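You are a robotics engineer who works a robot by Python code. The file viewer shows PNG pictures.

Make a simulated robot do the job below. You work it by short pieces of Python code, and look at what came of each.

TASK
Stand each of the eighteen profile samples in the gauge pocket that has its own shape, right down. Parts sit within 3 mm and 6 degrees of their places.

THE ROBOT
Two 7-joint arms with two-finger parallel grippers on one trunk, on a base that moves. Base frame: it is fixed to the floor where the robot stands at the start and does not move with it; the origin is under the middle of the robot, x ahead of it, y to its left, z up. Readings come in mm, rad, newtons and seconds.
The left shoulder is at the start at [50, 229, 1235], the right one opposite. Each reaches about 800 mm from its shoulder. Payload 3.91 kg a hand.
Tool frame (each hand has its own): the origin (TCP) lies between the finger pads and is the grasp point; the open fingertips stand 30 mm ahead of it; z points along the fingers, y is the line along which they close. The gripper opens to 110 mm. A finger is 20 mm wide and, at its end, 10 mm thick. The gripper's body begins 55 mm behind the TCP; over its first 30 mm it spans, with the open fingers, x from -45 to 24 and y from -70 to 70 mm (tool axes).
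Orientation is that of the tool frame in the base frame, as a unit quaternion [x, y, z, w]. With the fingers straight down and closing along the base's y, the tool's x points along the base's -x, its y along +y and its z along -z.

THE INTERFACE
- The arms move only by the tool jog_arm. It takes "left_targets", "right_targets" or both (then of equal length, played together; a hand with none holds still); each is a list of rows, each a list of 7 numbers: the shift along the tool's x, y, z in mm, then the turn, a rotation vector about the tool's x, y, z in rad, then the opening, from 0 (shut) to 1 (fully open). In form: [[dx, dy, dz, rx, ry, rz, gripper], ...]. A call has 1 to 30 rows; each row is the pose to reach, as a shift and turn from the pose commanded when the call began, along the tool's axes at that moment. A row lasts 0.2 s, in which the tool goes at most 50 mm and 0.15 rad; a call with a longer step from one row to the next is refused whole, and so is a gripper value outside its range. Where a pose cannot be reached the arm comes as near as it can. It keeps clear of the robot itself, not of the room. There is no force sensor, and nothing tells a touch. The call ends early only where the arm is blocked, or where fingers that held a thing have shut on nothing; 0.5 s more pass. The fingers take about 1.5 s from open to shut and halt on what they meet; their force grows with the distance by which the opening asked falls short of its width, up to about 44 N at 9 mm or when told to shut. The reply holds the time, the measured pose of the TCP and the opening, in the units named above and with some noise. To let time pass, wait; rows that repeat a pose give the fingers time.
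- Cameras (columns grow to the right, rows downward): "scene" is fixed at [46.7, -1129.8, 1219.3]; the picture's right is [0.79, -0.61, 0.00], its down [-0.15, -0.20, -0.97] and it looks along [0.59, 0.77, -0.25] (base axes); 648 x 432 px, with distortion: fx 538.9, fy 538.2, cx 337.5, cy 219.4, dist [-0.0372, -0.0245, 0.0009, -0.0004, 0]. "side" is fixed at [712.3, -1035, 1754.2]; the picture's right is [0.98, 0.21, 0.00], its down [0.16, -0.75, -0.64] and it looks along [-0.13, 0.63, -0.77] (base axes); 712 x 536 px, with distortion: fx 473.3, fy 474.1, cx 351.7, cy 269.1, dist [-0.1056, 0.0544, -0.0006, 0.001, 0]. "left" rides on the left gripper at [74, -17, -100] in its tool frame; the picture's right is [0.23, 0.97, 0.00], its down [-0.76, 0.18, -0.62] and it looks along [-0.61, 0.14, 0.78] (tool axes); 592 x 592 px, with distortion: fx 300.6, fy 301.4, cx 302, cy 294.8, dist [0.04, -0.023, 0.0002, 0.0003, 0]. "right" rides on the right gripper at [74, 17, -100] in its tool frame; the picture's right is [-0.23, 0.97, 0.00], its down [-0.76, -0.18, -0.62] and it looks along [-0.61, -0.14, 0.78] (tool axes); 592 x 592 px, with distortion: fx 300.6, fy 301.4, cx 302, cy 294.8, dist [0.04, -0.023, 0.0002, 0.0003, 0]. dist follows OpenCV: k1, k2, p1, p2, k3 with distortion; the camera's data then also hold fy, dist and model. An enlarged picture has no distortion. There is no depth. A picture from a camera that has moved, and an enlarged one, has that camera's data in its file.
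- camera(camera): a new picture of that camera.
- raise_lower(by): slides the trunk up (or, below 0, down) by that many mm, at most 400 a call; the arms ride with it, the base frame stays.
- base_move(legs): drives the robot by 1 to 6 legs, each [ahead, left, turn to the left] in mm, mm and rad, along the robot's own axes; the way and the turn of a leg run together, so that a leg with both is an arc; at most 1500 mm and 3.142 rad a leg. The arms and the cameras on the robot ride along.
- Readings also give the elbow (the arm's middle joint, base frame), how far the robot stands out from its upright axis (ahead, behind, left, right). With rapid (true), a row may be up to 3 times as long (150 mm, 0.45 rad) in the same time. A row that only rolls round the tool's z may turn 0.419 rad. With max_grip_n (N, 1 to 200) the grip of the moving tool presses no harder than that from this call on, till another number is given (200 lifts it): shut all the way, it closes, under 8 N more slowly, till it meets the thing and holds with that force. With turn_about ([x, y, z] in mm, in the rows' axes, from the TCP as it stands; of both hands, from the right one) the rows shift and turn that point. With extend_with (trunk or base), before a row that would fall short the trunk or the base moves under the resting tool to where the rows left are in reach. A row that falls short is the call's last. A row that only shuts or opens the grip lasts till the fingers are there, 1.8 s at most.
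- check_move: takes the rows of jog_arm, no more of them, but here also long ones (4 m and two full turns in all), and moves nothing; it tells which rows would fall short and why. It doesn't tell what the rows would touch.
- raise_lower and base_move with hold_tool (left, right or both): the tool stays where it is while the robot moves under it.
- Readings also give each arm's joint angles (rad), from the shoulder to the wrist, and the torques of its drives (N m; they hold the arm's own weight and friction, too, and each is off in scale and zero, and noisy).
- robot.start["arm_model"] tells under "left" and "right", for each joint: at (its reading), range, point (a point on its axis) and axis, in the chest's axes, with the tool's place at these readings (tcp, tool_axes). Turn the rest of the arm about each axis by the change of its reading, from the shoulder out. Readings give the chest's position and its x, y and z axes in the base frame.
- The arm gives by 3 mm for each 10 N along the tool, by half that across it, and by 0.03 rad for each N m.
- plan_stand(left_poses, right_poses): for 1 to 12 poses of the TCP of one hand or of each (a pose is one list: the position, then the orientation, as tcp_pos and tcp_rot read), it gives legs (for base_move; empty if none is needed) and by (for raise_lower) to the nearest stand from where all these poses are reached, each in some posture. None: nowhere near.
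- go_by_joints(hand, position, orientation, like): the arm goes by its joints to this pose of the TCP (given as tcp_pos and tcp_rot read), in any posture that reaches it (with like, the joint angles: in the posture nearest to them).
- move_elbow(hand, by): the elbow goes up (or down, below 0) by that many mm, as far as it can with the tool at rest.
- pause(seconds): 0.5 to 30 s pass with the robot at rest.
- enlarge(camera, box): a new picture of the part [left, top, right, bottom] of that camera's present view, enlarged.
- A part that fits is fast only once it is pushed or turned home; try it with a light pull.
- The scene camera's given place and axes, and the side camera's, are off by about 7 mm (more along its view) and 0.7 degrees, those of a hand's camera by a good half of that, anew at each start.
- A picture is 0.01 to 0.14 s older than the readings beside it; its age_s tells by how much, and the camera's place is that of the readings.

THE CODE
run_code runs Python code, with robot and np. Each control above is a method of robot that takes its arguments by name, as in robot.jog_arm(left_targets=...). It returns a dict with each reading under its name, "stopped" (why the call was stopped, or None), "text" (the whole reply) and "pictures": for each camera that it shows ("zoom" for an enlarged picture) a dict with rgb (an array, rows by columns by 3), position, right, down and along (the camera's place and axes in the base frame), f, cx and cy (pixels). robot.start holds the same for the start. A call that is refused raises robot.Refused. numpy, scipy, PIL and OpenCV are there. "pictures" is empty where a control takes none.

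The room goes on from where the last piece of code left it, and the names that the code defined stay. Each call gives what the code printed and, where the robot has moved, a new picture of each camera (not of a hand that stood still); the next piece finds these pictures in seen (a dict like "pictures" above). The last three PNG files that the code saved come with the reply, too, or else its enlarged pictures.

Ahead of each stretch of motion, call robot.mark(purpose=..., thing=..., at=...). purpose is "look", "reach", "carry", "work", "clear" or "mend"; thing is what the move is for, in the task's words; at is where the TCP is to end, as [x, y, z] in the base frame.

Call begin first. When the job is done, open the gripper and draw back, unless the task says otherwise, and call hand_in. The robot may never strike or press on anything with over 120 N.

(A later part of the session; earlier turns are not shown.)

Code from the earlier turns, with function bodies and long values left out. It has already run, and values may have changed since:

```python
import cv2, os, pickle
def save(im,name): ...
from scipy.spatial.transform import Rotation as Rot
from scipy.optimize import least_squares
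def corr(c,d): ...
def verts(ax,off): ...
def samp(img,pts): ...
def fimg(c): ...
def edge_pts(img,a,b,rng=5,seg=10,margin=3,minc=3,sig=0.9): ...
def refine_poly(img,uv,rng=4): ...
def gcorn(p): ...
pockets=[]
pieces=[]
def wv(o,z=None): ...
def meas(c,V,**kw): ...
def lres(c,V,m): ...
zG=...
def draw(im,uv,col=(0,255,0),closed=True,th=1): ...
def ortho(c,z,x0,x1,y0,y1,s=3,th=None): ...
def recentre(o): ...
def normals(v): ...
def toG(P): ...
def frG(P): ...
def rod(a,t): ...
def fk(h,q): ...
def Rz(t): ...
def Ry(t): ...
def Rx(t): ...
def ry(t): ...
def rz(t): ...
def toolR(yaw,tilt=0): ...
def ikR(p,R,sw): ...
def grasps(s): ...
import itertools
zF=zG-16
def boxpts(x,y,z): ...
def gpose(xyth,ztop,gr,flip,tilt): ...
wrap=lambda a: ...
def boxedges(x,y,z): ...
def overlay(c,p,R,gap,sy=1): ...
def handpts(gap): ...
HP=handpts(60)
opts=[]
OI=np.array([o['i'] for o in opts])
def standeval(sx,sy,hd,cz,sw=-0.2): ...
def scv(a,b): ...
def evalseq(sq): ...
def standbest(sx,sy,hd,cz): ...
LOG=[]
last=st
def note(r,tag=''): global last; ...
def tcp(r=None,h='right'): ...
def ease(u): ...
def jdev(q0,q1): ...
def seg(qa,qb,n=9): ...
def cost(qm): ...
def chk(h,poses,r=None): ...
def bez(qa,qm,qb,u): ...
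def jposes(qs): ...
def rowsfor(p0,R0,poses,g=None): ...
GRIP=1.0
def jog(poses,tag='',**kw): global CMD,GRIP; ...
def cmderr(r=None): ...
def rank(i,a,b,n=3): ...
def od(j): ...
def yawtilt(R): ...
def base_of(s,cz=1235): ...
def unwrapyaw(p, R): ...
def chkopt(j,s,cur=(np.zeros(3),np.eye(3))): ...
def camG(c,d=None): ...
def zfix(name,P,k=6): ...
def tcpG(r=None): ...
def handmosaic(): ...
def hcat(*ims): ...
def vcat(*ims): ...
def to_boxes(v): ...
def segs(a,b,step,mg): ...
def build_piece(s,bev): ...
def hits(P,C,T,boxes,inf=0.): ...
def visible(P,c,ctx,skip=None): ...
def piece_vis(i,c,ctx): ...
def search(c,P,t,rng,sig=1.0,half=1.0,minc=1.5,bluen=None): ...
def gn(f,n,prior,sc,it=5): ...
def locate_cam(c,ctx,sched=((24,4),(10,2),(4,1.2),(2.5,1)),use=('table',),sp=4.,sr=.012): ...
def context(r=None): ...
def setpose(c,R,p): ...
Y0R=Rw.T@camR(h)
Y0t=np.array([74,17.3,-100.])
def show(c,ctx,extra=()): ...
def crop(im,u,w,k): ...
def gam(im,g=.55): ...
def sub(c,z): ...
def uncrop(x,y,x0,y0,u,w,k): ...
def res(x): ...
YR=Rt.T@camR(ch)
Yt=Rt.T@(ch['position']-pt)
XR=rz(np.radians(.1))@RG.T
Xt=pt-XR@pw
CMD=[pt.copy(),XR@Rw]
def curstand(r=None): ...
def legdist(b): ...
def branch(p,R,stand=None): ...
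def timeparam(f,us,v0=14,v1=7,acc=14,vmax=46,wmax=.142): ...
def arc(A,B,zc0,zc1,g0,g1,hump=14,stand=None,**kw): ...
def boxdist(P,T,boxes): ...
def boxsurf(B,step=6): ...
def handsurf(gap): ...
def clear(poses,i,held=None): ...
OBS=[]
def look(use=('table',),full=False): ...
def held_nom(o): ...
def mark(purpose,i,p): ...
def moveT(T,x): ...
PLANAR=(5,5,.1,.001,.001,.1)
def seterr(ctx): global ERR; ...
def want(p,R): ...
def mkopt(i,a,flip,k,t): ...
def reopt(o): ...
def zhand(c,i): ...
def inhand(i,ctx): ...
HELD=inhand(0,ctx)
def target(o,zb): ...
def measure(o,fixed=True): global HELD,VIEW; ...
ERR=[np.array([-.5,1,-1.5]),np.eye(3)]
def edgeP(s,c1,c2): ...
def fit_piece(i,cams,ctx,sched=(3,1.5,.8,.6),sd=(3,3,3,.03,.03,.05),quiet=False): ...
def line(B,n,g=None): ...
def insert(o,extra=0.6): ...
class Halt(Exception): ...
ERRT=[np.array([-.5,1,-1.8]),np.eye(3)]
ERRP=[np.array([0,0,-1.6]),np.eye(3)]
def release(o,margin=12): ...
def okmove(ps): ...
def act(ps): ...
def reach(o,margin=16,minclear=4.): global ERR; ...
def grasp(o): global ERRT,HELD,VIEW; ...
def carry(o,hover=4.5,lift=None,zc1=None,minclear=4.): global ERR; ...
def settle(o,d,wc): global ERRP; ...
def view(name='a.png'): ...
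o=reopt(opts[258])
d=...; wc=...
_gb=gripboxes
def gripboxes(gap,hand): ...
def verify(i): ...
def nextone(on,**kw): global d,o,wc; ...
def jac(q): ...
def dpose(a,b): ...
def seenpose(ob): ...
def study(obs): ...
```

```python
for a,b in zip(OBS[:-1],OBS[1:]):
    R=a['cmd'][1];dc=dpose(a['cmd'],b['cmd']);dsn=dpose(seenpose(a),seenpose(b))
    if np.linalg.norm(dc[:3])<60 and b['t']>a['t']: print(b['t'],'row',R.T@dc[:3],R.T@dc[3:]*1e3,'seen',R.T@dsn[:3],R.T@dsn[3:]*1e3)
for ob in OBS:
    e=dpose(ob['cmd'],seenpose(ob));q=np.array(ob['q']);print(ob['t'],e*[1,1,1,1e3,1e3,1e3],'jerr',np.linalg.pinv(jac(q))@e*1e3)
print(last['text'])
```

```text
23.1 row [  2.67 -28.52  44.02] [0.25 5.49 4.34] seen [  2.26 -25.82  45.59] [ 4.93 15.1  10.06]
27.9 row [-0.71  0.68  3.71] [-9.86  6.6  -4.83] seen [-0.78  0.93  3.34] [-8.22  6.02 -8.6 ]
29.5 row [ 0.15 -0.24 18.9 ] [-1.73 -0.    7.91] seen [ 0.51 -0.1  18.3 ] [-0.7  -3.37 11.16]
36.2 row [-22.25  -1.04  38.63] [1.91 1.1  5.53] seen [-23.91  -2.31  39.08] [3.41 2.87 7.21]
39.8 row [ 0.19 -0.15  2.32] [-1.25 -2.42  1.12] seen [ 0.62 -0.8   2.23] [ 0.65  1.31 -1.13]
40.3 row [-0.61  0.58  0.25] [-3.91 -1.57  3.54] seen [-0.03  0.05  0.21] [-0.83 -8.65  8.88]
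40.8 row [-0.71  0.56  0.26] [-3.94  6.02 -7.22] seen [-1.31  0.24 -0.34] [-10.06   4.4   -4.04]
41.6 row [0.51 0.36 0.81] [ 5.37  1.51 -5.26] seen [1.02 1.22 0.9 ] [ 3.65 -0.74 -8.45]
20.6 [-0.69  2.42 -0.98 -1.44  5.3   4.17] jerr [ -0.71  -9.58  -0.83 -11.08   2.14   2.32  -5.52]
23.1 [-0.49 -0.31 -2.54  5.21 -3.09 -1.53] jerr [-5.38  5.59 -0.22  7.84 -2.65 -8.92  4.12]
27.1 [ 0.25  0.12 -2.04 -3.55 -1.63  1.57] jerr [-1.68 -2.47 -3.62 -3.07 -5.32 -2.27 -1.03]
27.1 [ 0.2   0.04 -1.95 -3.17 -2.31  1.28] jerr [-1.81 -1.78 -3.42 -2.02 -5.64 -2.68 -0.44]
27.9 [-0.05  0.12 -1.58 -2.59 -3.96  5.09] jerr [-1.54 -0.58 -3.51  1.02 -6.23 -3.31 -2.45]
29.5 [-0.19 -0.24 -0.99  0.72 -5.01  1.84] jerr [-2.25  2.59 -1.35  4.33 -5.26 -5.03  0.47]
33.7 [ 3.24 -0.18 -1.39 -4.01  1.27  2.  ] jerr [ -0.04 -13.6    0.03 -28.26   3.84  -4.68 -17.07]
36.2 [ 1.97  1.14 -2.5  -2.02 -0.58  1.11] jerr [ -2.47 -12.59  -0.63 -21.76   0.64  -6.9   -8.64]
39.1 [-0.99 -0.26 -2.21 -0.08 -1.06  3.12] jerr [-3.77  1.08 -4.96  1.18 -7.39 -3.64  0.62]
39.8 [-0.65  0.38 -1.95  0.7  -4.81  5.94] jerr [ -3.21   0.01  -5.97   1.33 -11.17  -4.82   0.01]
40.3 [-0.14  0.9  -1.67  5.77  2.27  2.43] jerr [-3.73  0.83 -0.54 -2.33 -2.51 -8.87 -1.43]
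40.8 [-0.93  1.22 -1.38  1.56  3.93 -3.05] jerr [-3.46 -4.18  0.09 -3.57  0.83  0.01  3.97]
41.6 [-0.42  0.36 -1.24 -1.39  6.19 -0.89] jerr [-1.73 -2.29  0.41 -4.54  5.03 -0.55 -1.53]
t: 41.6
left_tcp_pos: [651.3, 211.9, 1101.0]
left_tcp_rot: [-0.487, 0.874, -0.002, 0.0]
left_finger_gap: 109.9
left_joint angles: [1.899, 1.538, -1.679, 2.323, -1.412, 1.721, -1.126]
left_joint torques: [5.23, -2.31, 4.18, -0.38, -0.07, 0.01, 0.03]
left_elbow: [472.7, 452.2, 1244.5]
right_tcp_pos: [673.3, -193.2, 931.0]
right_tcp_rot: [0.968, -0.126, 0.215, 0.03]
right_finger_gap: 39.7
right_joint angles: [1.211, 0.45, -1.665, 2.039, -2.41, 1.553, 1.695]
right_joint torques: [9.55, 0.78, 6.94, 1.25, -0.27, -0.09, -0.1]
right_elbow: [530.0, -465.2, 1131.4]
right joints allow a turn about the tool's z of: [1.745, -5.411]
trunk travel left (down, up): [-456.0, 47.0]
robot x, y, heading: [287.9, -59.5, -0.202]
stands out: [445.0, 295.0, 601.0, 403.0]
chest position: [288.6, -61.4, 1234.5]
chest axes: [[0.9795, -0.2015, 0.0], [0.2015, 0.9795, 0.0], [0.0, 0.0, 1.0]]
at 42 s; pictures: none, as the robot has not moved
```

```python
import io,contextlib
def qmeasure(o,**kw):
    b=io.StringIO()
    with contextlib.redirect_stdout(b): r=measure(o,**kw)
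    print(last['t'],b.getvalue().splitlines()[-1],'inl %.2f'%pieces[o['i']]['fit']['inl'],'err',ERR[0],Rot.from_matrix(ERR[1]).as_rotvec()*1e3);return r
for dt in (.5,.5,.5,.5):
    note(robot.pause(seconds=dt),'pause');d,wc=qmeasure(o);print('    ',last['right_joint angles'],last['right_joint torques'])
view()
```

```text
42.1 OFFSET [ 0.44 -1.3   2.04] [-0.37  0.18  0.2 ] worst corner 1.39 inl 0.94 err [-0.29  0.3  -1.2 ] [-1.13  6.01 -1.53]
     [1.211, 0.45, -1.665, 2.039, -2.41, 1.553, 1.695] [9.14, 0.84, 6.79, 1.53, -0.32, -0.02, -0.05]
42.6 OFFSET [ 0.37 -1.34  2.  ] [-0.39  0.23  0.19] worst corner 1.43 inl 0.96 err [-0.33  0.28 -1.24] [-1.15  6.12 -1.57]
     [1.211, 0.45, -1.665, 2.039, -2.41, 1.553, 1.695] [9.25, 0.7, 6.69, 1.72, -0.3, 0.0, -0.06]
43.1 OFFSET [ 0.36 -1.33  1.99] [-0.39  0.23  0.19] worst corner 1.42 inl 0.97 err [-0.34  0.29 -1.25] [-1.16  6.14 -1.57]
     [1.211, 0.45, -1.665, 2.039, -2.41, 1.553, 1.695] [9.32, 0.49, 6.72, 1.58, -0.3, -0.04, -0.07]
43.6 OFFSET [ 0.36 -1.32  1.99] [-0.4   0.22  0.19] worst corner 1.41 inl 0.96 err [-0.34  0.31 -1.24] [-1.16  6.11 -1.52]
     [1.211, 0.45, -1.665, 2.039, -2.41, 1.553, 1.695] [9.26, 0.69, 6.69, 1.4, -0.29, -0.05, -0.06]
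at 44 s; pictures: scene, side, a.png
```

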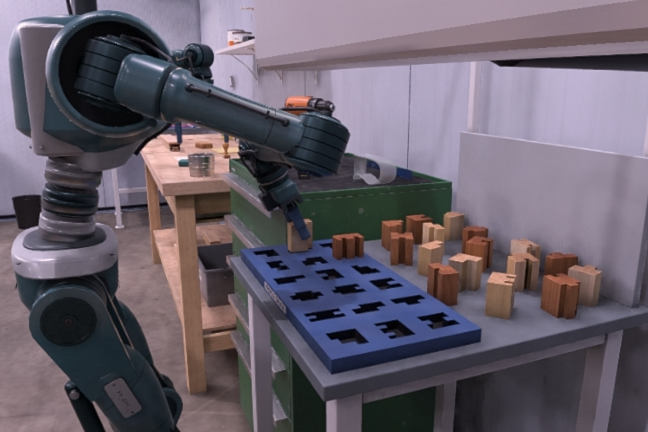

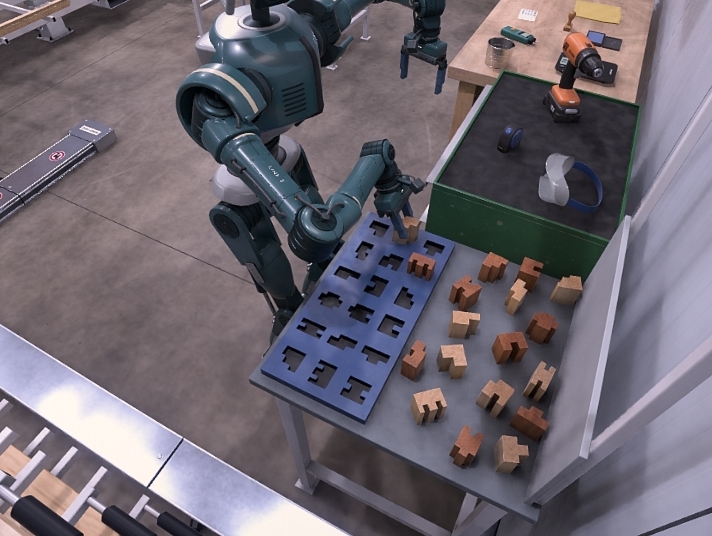

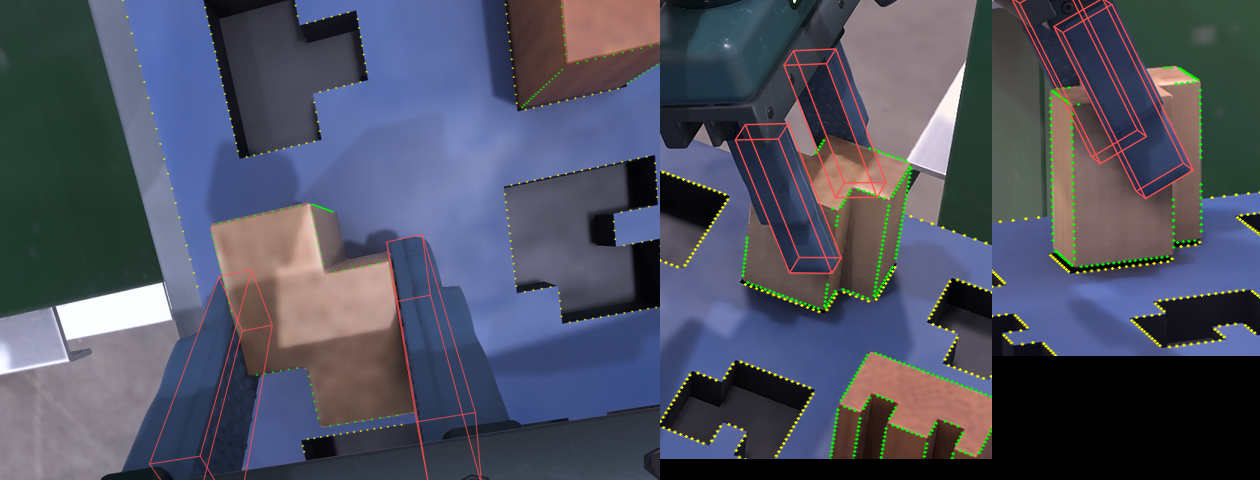

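```python
jog([(CMD[0]+[-.36,1.2,-1.0],CMD[1],0.)],'align');d,wc=qmeasure(o);view()
```

```text
44.1 OFFSET [ 0.02 -0.12  0.97] [-0.48  0.17  0.21] worst corner 0.21 inl 0.94 err [-0.41  0.42 -1.38] [-1.39  5.48 -1.87]
at 44 s; pictures: scene, side, a.png
```

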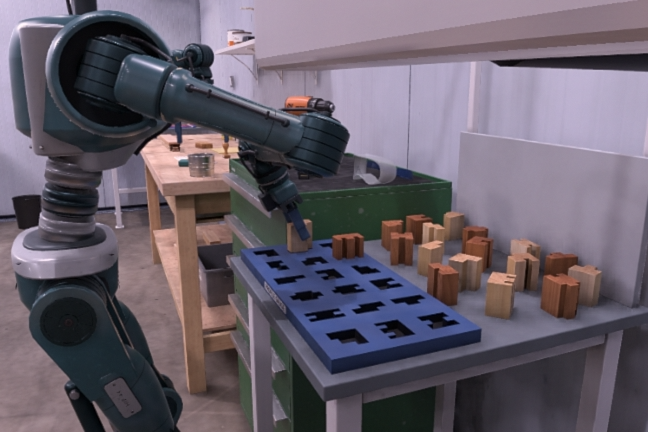

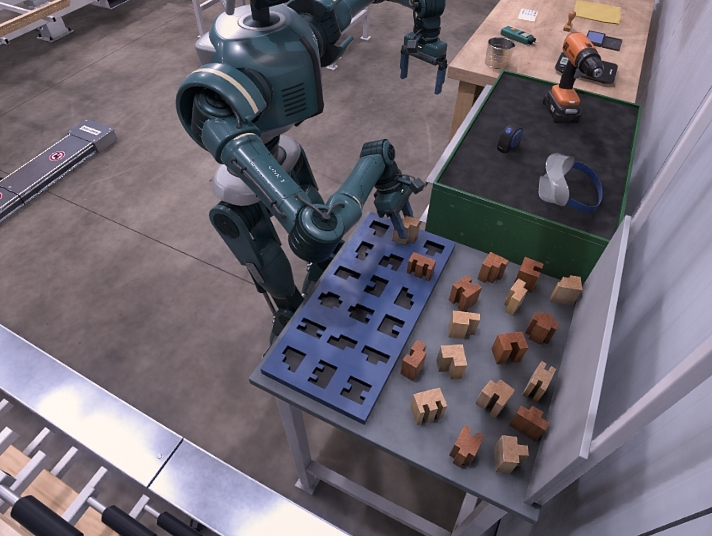

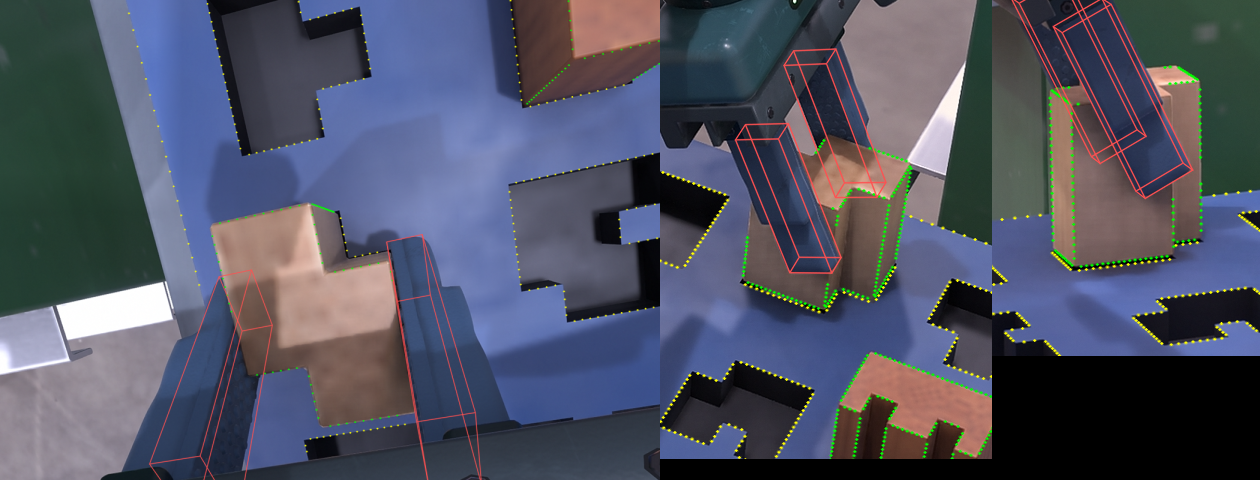

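```python
d,wc=qmeasure(o);save(np.zeros((8,8,3)),'a.png')
```

```text
44.1 OFFSET [ 0.01 -0.12  0.97] [-0.48  0.17  0.21] worst corner 0.22 inl 0.94 err [-0.41  0.42 -1.37] [-1.38  5.48 -1.88]
at 44 s; pictures: a.png
```

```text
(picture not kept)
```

```python
def offs(o):
    s=pieces[o['i']];R,t=s['T'];return t-np.r_[pockets[s['pk']]['G'],zG],Rot.from_matrix(R@rz(o['k']*np.pi/2).T).as_rotvec()
def fix(o,z,yawtol=.007,tilt=0.):
    # pose that puts the sample's foot on the pocket's centre at height z, turning only where needed
    d,rv=offs(o);v=np.r_[-rv[:2]*tilt,-rv[2] if abs(rv[2])>yawtol else 0];Q=Rot.from_rotvec(v).as_matrix()
    arm=VIEW[1]['tool'][1]-pieces[o['i']]['T'][1]
    return CMD[0]+[-d[0],-d[1],z-d[2]]+Q@arm-arm,Q@CMD[1],0.
def insert(o,extra=.6):
    tl=1. if np.linalg.norm(offs(o)[1][:2])>.012 else 0.
    return jog([fix(o,-2.5,1),fix(o,-7.5,1,tl*.5),fix(o,-13,1,tl),fix(o,-16-extra,1,tl)],'insert')
def settle(o,d,wc):
    global ERRP
    for k in range(3):
        if wc<.36 and d[2]<3 or wc<.25: break
        if d[2]<.35: raise Halt('touching')
        jog([fix(o,1.3 if d[2]>2 else 1.0)],'align');d,wc=qmeasure(o)
    if wc>=.36: raise Halt('not aligned')
    if pieces[o['i']]['fit']['inl']<.8: raise Halt('poor fit')
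    ERRP=[ERR[0],np.eye(3)];insert(o);d,wc=qmeasure(o)
    if d[2]>-14.8 or pieces[o['i']]['fit']['inl']<.75: raise Halt('not down')
    print('DOWN',o['i'],last['t'])
try:
    settle(o,d,wc);verify(0);ERRT=[np.array([1.5,.5,-2]),np.eye(3)];nextone(reopt(opts[405]))
finally: view()
```

```text
45.2 OFFSET [ -0.2    0.3  -15.75] [-0.43  0.16  0.13] worst corner 0.36 inl 0.97 err [-0.61  0.64 -0.48] [-0.17  4.23 -1.98]
DOWN 6 45.2
SEATED 0 [-0.   -0.02 -0.  ] yaw -0.55 [(203, 0.06), (202, 0.08)] inl 0.99
REACH 10 13 {'gauge': 6.4, 10: 8.0}
SEATED 6 [-0.09  0.45  0.06] yaw -0.00 [(140, 0.04), (143, 0.09)] inl 0.94
look n=897 med 0.16 inl 0.99 sd [0.27 0.28 0.13] | seen-read [ 3.17 -2.86 -1.5 ] [0.15 0.1  0.05] | seen-cmd [ 3.1  -3.07 -1.21] [0.19 0.17 0.19]
fit 10 [(135, 0.06), (99, 0.03), (152, 0.08)] inl 0.94 sd [0.03 0.03 0.05] [0.05 0.05 0.1 ] moved [ 0.07 -0.07  0.02] [ 0.   -0.01 -0.12]
gap 47.8 w 48.0
look n=420 med 0.35 inl 0.94 sd [0.14 0.18 0.08] | seen-read [ 2.06 -2.31 -1.55] [ 0.04 -0.    0.05] | seen-cmd [ 2.4  -3.01 -1.77] [ 0.15 -0.19 -0.  ]
fit 10 [(131, 0.04), (65, 0.02), (114, 0.05)] inl 0.99 sd [0.03 0.03 0.05] [0.08 0.06 0.08] moved [-0.14  0.27  0.08] [-0.12 -0.11  0.16]
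CARRY 10 15 60 48 {7: 14.8, 6: 16.9} at bottom {'gauge': 11.7}
[1.251, 0.429, -1.702, 2.159, -2.215, 1.587, 1.826]
look n=258 med 0.24 inl 1.00 sd [0.2  0.19 0.08] | seen-read [-1.49  1.56 -0.55] [ 0.1  -0.    0.13] | seen-cmd [-1.55  0.88 -1.15] [0.09 0.04 0.43]
fit 10 [(131, 0.02), (99, 0.04), (126, 0.06)] inl 0.98 sd [0.02 0.04 0.04] [0.11 0.05 0.07] moved [-0.12  0.02 -0.53] [-0.1  -0.03  0.05]
in-hand change [-0.25 -0.02  0.48] [-0.08  0.03 -0.08]
OFFSET [-1.3   0.55  4.2 ] [-0.01  0.01  0.49] worst corner 1.51
at 54 s; pictures: scene, right, side, a.png
```

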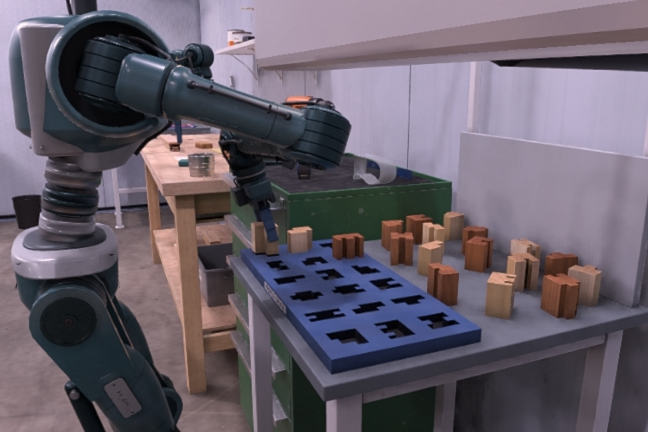

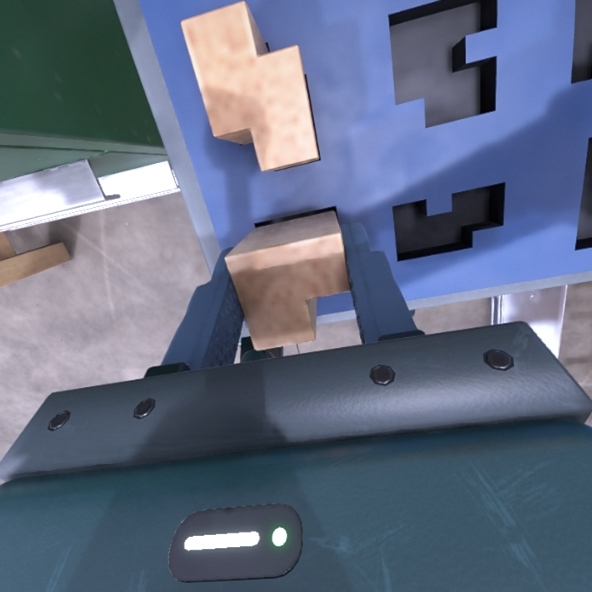

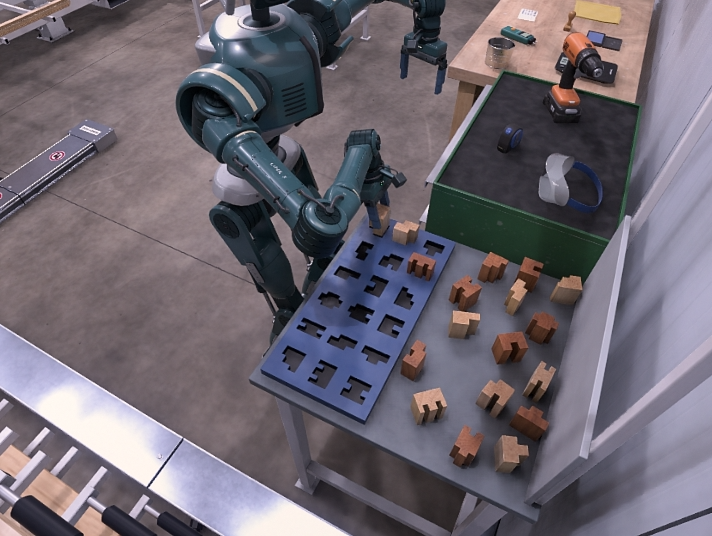

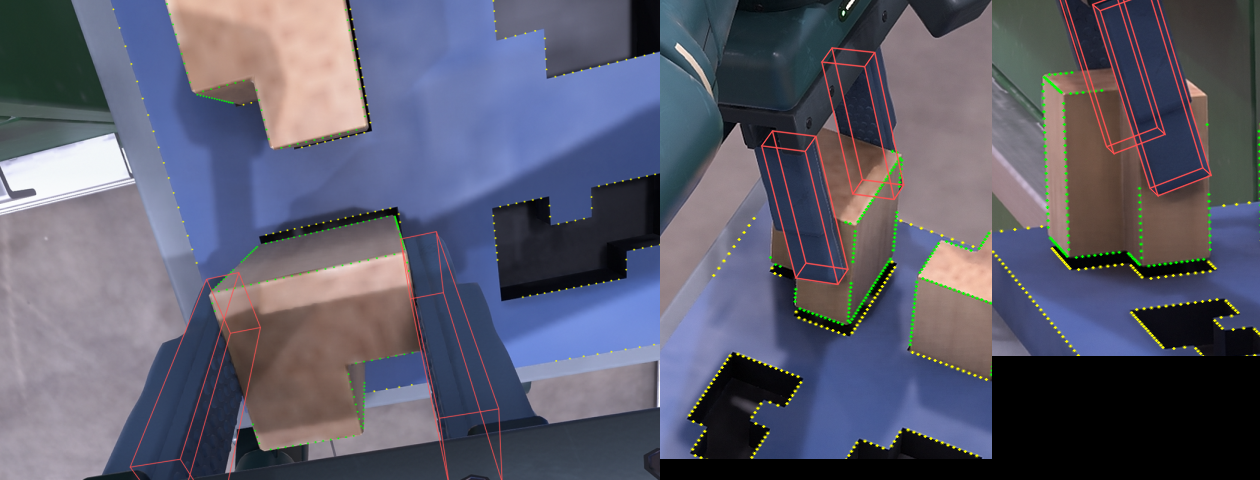

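```python
EPOCH=[0]
def fiterr():
    global EA,E0,XS,XO
    P=np.array([ob['cmd'][0] for ob in OBS])-[800,-200,920];E=np.array([seenpose(ob)[0]-ob['cmd'][0] for ob in OBS]);ep=np.searchsorted(EPOCH,np.arange(len(OBS)),'right')-1;n=len(EPOCH)
    def mod(x,P,k): return x[0]*P+np.cross(x[1:].reshape(n,6)[k,3:],P)+x[1:].reshape(n,6)[k,:3]
    x=least_squares(lambda x:np.r_[(mod(x,P,ep)-E).ravel()/.7,x[0]/.01,x[1:].reshape(n,6)[:,3:].ravel()/.003,x[1:].reshape(n,6)[:,:3].ravel()/20],np.zeros(1+6*n)).x
    EA=lambda p:[mod(x,np.asarray(p)-[800,-200,920],n-1),np.eye(3)]
    Q=np.array([XR@ob['rd'][0]+Xt for ob in OBS]);D=np.array([seenpose(ob)[0] for ob in OBS])-Q;XS=x[0];XO=(D-XS*(Q-[800,-200,920]))[ep==ep[-1]].mean(0)
    return x,(mod(x,P,ep)-E).std(0)
def tcpG(r=None):
    p,R=tcp(r);q=XR@p+Xt;return q+XS*(q-[800,-200,920])+XO,XR@R
x,sd=fiterr();print(x[0]*100,x[1:4],x[4:]*1e3,sd)
def nextone(on,**kw):
    global o,d,wc,ERRT,ERRP
    prev=o['i'];release(o,kw.get('rel',12));o=on;fiterr();ERRT=EA(o['P'][0]);ERRP=EA(o['P'][3]+[0,0,20])
    reach(o,kw.get('margin',16));verify(prev)
    b=io.StringIO()
    try:
        with contextlib.redirect_stdout(b): grasp(o)
    except Exception: print(b.getvalue());raise
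    print('\n'.join(l for l in b.getvalue().splitlines() if not l.startswith('look')))
    carry(o,hover=4.);d,wc=qmeasure(o)
try:
    settle(o,d,wc);nextone(reopt(opts[304]))
finally: view()
```

```text
1.0357980710590675 [ 0.78 -1.29 -1.54] [-0.78  1.82  2.34] [0.59 0.69 0.44]
54.9 OFFSET [0.31 0.23 1.17] [ 0.14  0.03 -0.38] worst corner 0.47 inl 0.98 err [-1.21  0.96 -1.27] [1.35 0.33 1.72]
55.2 OFFSET [0.25 0.02 1.25] [-0.07  0.04 -0.35] worst corner 0.40 inl 0.97 err [-0.98  1.2  -1.07] [1.32 0.45 1.6 ]
55.7 OFFSET [ 0.02 -0.62  1.19] [ 0.21 -0.05 -0.36] worst corner 0.76 inl 0.97 err [-1.    0.29 -0.82] [ 1.26 -0.27  1.75]
Traceback (most recent call last):
  File "code52", line 25, in <module>
    settle(o,d,wc);nextone(reopt(opts[304]))
    ~~~~~~^^^^^^^^
  File "code51", line 18, in settle
    if wc>=.36: raise Halt('not aligned')
                ^^^^^^^^^^^^^^^^^^^^^^^^^
Halt: not aligned
at 56 s; pictures: scene, side, a.png
```

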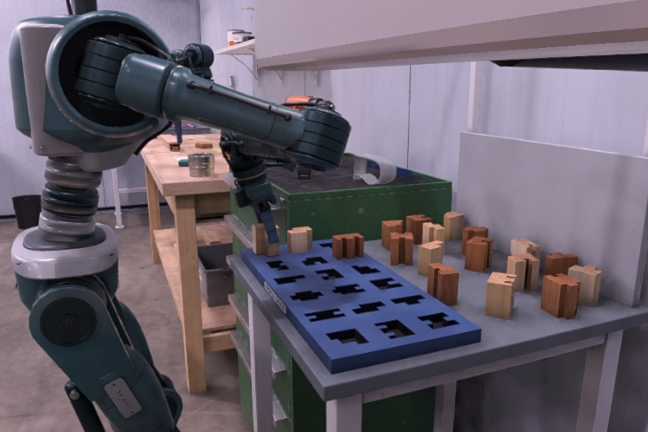

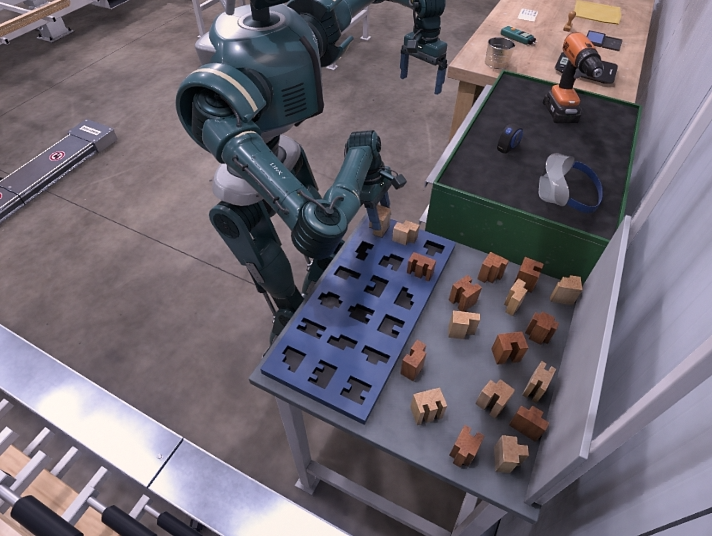

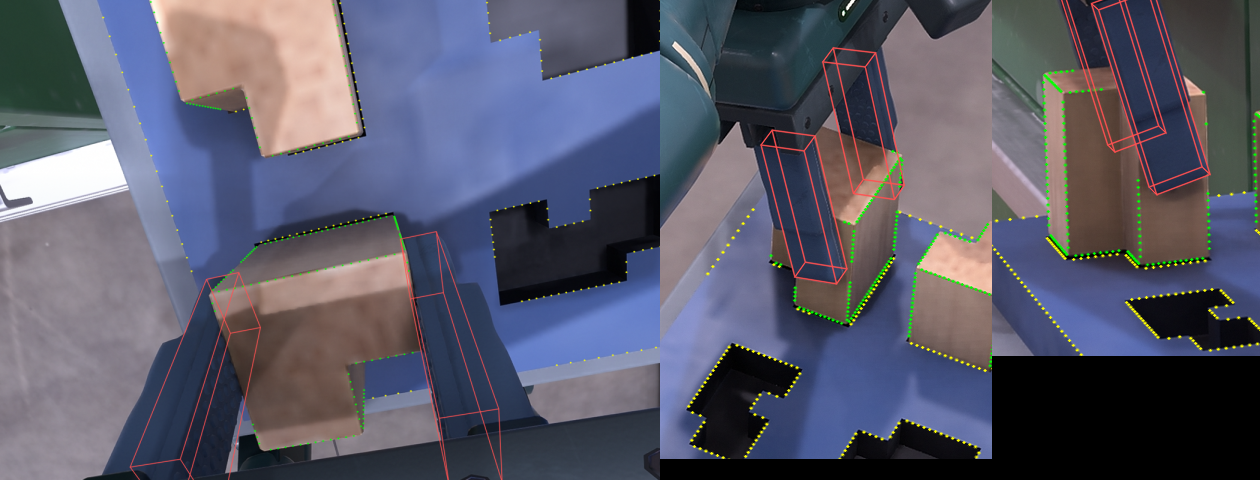

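```python
def jogs(ps,tag):
    t0=last['t'];jog(ps,tag)
    if last['t']-t0<0.2*len(ps)+.25: note(robot.pause(seconds=.5),'pause')
def settle(o,d,wc):
    s=pieces[o['i']]
    if s['fit']['inl']<.8: raise Halt('poor fit')
    yt=.008
    jogs([fix(o,min(2.2,d[2]-.3),yt),fix(o,-2.2,yt)],'enter');d,wc=qmeasure(o)
    if d[2]>-1.2 or s['fit']['inl']<.75: raise Halt('on the rim')
    push(o)
def push(o):
    tl=1. if np.linalg.norm(offs(o)[1][:2])>.014 else 0.
    jog([fix(o,-7,1,tl*.5),fix(o,-13,1,tl),fix(o,-16.8,1,tl)],'insert');d,wc=qmeasure(o)
    if d[2]>-14.8 or pieces[o['i']]['fit']['inl']<.75: raise Halt('not down')
    print('DOWN',o['i'],last['t'])
d,wc=offs(o)[0],.76
try:
    settle(o,d,wc);nextone(reopt(opts[304]))
finally: view()
```

```text
56.5 OFFSET [-0.33  0.29 -3.16] [ 0.04  0.07 -0.36] worst corner 0.48 inl 0.99 err [-1.27  0.76 -1.92] [1.14 0.21 1.5 ]
57.5 OFFSET [ -0.19  -0.48 -15.79] [ 0.14 -0.09 -0.28] worst corner 0.59 inl 0.98 err [-1.6   0.14 -0.84] [ 3.84 -1.94  2.37]
DOWN 10 57.5
REACH 7 12 {'gauge': 9.0, 4: 13.7, 7: 8.0}
SEATED 10 [-0.27 -0.35  0.02] yaw -0.35 [(144, 0.07)] inl 1.00
fit 7 [(142, 0.13), (114, 0.08), (129, 0.09)] inl 0.91 sd [0.03 0.04 0.05] [0.05 0.05 0.09] moved [-0.02  0.04 -0.02] [-0.04 -0.02  0.08]
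gap 31.6 w 31.8
fit 7 [(119, 0.07), (106, 0.07), (72, 0.22)] inl 0.91 sd [0.03 0.03 0.07] [0.07 0.08 0.09] moved [ 0.16  0.15 -0.12] [-0.31 -0.21  0.18]
CARRY 7 11 30 10 {} at bottom {'gauge': 13.7}
[1.243, 1.063, -1.648, 2.278, -1.937, 1.4, 1.321]
65.6 OFFSET [-0.3  -0.25  2.17] [-0.14 -0.22 -0.44] worst corner 0.47 inl 0.94 err [-1.57 -1.49 -2.78] [-2.52 -1.12 -1.84]
at 66 s; pictures: scene, right, side, a.png
```

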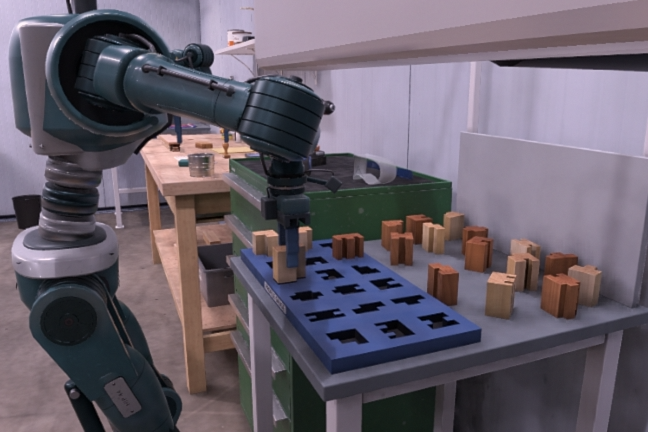

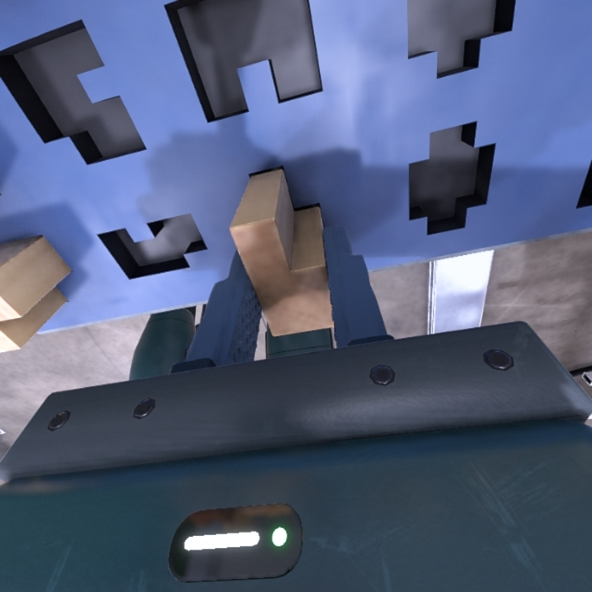

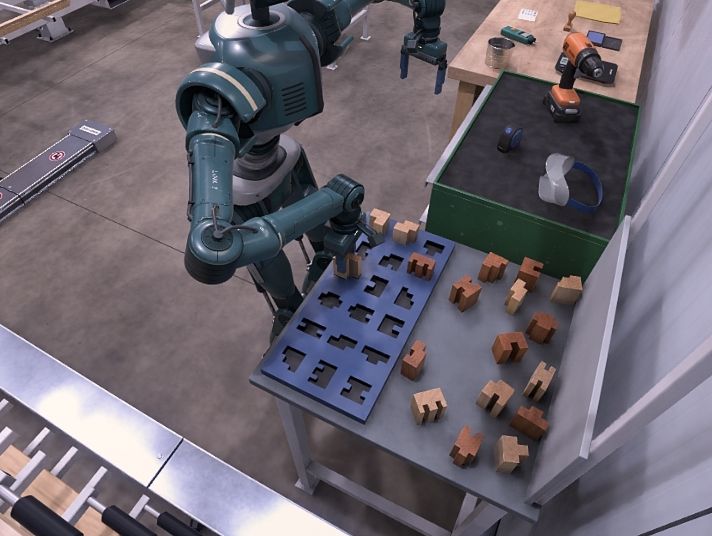

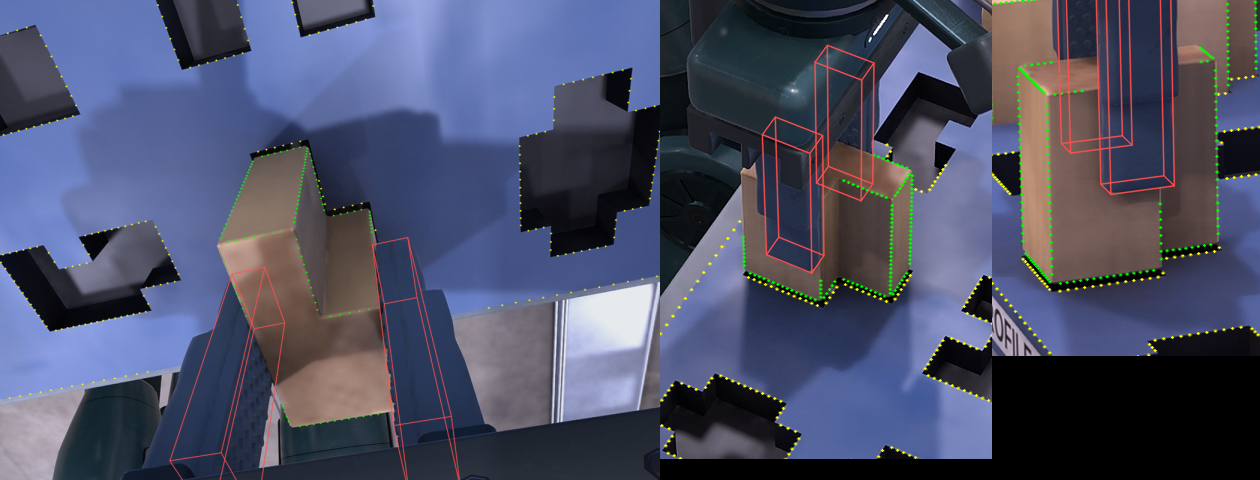

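```python
_carry=carry
def carry(o,hover=4.,**kw): return _carry(o,hover=hover+.8,**kw)
try:
    settle(o,d,wc);nextone(reopt(opts[438]))
finally: view()
```

```text
66.4 OFFSET [ 0.48  0.36 -2.2 ] [-0.18 -0.25 -0.33] worst corner 0.57 inl 0.93 err [-1.11 -1.11 -2.8 ] [-2.77 -1.66 -0.76]
67.3 OFFSET [ -0.2   -0.2  -16.01] [-0.07 -0.07 -0.35] worst corner 0.38 inl 0.88 err [-1.31 -1.27 -1.96] [-2.83 -2.15 -1.16]
DOWN 7 67.3
REACH 11 11 {'gauge': 9.0, 11: 8.0}
SEATED 7 [-0.31 -0.13  0.24] yaw -0.26 [(141, 0.07)] inl 0.99
fit 11 [(152, 0.1), (97, 0.05), (165, 0.09)] inl 0.92 sd [0.03 0.03 0.05] [0.05 0.05 0.08] moved [ 0.18 -0.06 -0.01] [-0.02 -0.05 -0.13]
gap 57.6 w 58.1
fit 11 [(140, 0.03), (88, 0.04), (96, 0.05)] inl 0.95 sd [0.03 0.03 0.06] [0.08 0.06 0.08] moved [ 0.08  0.22 -0.15] [-0.01  0.05 -0.34]
CARRY 11 29 45 48 {7: 15.5} at bottom {'gauge': 13.9, 7: 17.3, 10: 8.4}
[1.347, 0.742, -1.73, 2.178, -1.892, 1.414, -1.604]
79.0 OFFSET [0.27 0.5  5.36] [0.19 0.   0.16] worst corner 0.55 inl 0.95 err [-1.15 -0.14 -0.62] [ 3.3   0.38 -0.34]
at 79 s; pictures: scene, right, side, a.png
```

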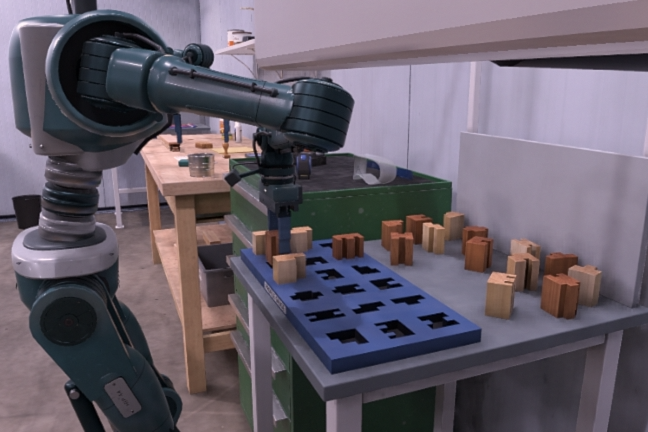

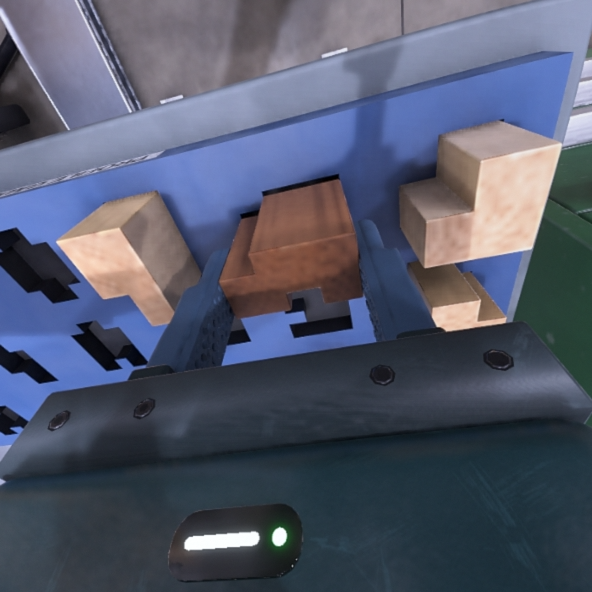

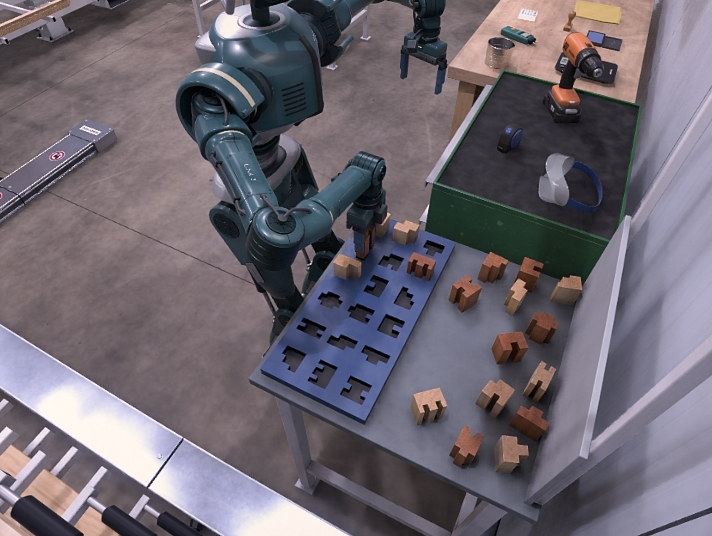

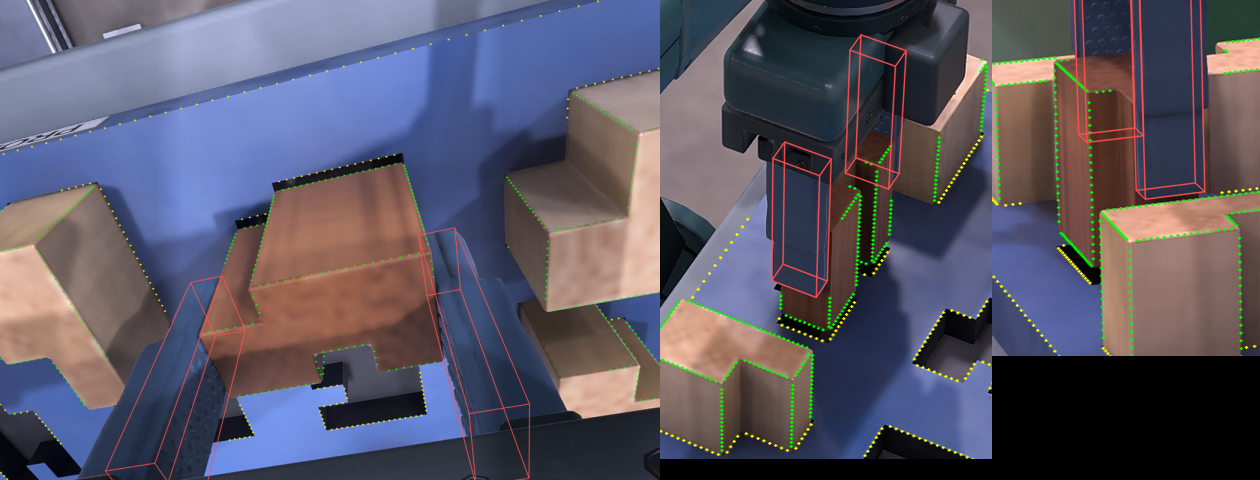

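```python
try: settle(o,d,wc)
finally: view()
def conflicts(op,thr=9):
    i=op['i'];w=pieces[i]['gr'][op['a']]['w'];out={}
    for nm,idx,gap in (('pick',0,w+14),('place',3,w+10)):
        p,R=op['P'][idx],op['R'][idx];H=handsurf(gap)@R.T+p;rad=np.r_[np.zeros(len(H)),HP[-3:,3]];H=np.vstack([H,HP[-3:,:3]@R.T+p])
        for k,s in enumerate(pieces):
            if k==i or (nm=='pick' and s['state']!='table'): continue
            Tk=s['T'] if nm=='pick' else (rz(s['ks'][0]*np.pi/2),np.r_[pockets[s['pk']]['G'],zF])
            if np.linalg.norm(Tk[1][:2]-p[:2])>200: continue
            dd=(boxdist(H,Tk,s['boxes'])-rad).min()
            if dd<thr: out[nm,k]=round(float(dd),1)
    return out
for i in (12,8,15,3,17):
    print(i,[(j,od(j),conflicts(opts[j])) for j in np.where(OI==i)[0] if conflicts(opts[j])])
```

```text
79.9 OFFSET [-0.55 -0.16 -2.97] [ 0.18 -0.19  0.18] worst corner 0.64 inl 0.98 err [-1.75 -0.27 -1.67] [ 3.07 -0.87 -0.61]
80.9 OFFSET [  0.38   0.18 -15.94] [ 0.07 -0.12  0.06] worst corner 0.41 inl 0.93 err [-1.34  0.04 -0.75] [ 1.86  1.42 -0.46]
DOWN 11 80.9
12 [(np.int64(445), 'ax1 t20 -8>90', {('place', 5): 0.0}), (np.int64(446), 'ax1 t25 -8>90', {('place', 5): 0.0}), (np.int64(447), 'ax1 t30 -8>90', {('place', 5): 0.0}), (np.int64(448), 'ax1 t20 -8>-90', {('place', 5): 0.0}), (np.int64(449), 'ax1 t25 -8>-90', {('place', 5): 0.0}), (np.int64(450), 'ax1 t30 -8>-90', {('place', 5): 0.0}), (np.int64(451), 'ax1 t-40 172>-90', {('place', 5): 0.0}), (np.int64(452), 'ax1 t-35 172>-90', {('place', 5): 0.0}), (np.int64(453), 'ax1 t-40 172>90', {('place', 5): 0.0}), (np.int64(454), 'ax1 t-35 172>90', {('place', 5): 0.0})]
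8 []
15 []
3 []
17 [(np.int64(550), 'ax1 t10 21>-90', {('place', 6): 2.8}), (np.int64(551), 'ax1 t15 21>-90', {('place', 6): 2.8}), (np.int64(552), 'ax1 t20 21>-90', {('place', 6): 2.8}), (np.int64(553), 'ax1 t25 21>-90', {('place', 6): 2.8}), (np.int64(554), 'ax1 t30 21>-90', {('place', 6): 2.8}), (np.int64(555), 'ax1 t-40 -159>90', {('place', 6): 2.8}), (np.int64(556), 'ax1 t-35 -159>90', {('place', 6): 2.8}), (np.int64(557), 'ax1 t-30 -159>90', {('place', 6): 2.8})]
at 81 s; pictures: scene, right, side, a.png
```

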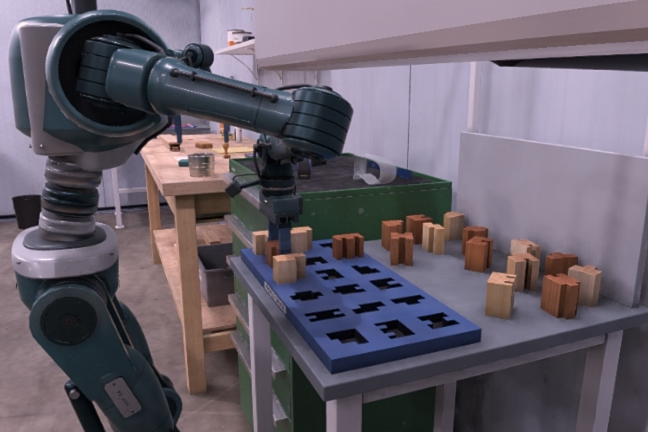

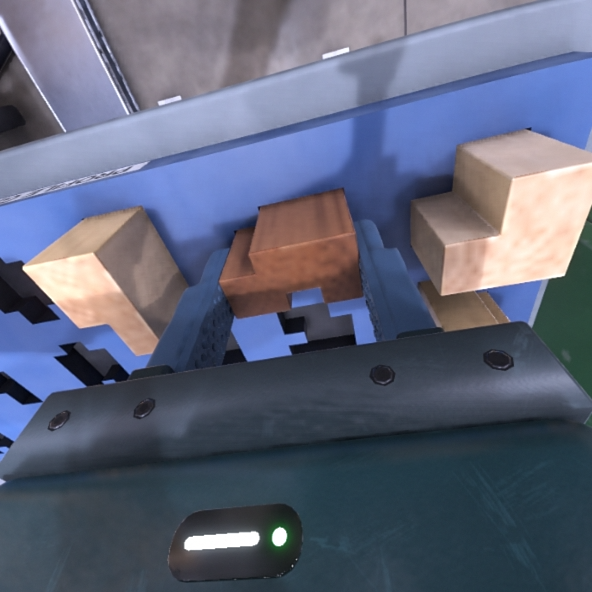

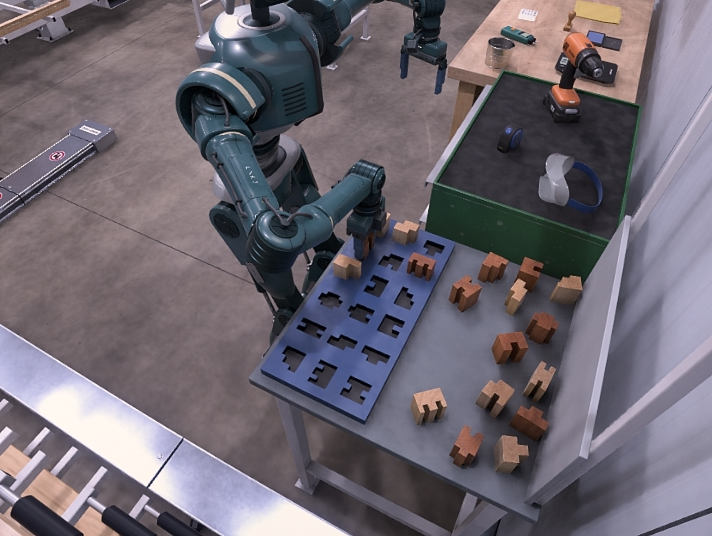

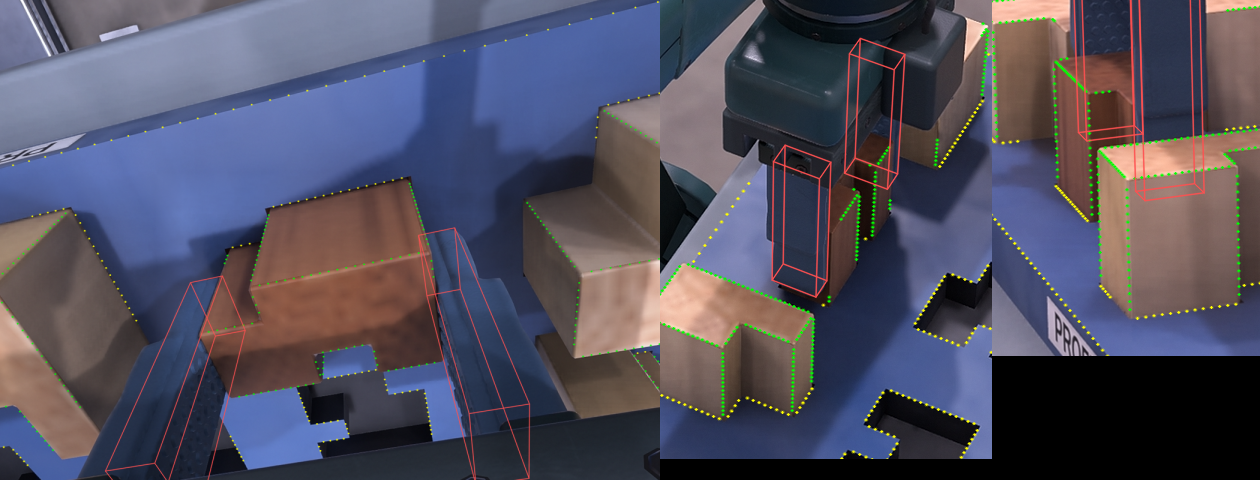

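```python
try: nextone(reopt(opts[71]))
finally: view()
```

```text
REACH 1 11 {'gauge': 6.4, 1: 8.0}
SEATED 11 [ 0.42  0.18 -0.02] yaw 0.03 [(176, 0.07), (122, 0.12)] inl 0.96
fit 1 [(122, 0.07), (121, 0.06), (128, 0.09)] inl 0.98 sd [0.04 0.04 0.04] [0.05 0.05 0.1 ] moved [ 0.26  0.04 -0.14] [ 0.05 -0.06 -0.01]
gap 45.8 w 46.0
fit 1 [(104, 0.07), (119, 0.06), (103, 0.08)] inl 0.96 sd [0.04 0.04 0.04] [0.12 0.08 0.11] moved [-0.06 -0.21  0.  ] [ 0.32  0.24 -0.03]
CARRY 1 17 74 10 {'gauge': 17.6} at bottom {'gauge': 11.9}
[1.297, 1.583, -1.712, 2.105, -2.004, 1.375, -0.892]
90.3 OFFSET [0.54 0.29 5.8 ] [0.31 0.02 0.16] worst corner 0.61 inl 0.94 err [-0.32 -4.   -0.82] [ 1.73 -2.07  7.1 ]
at 90 s; pictures: scene, right, side, a.png
```

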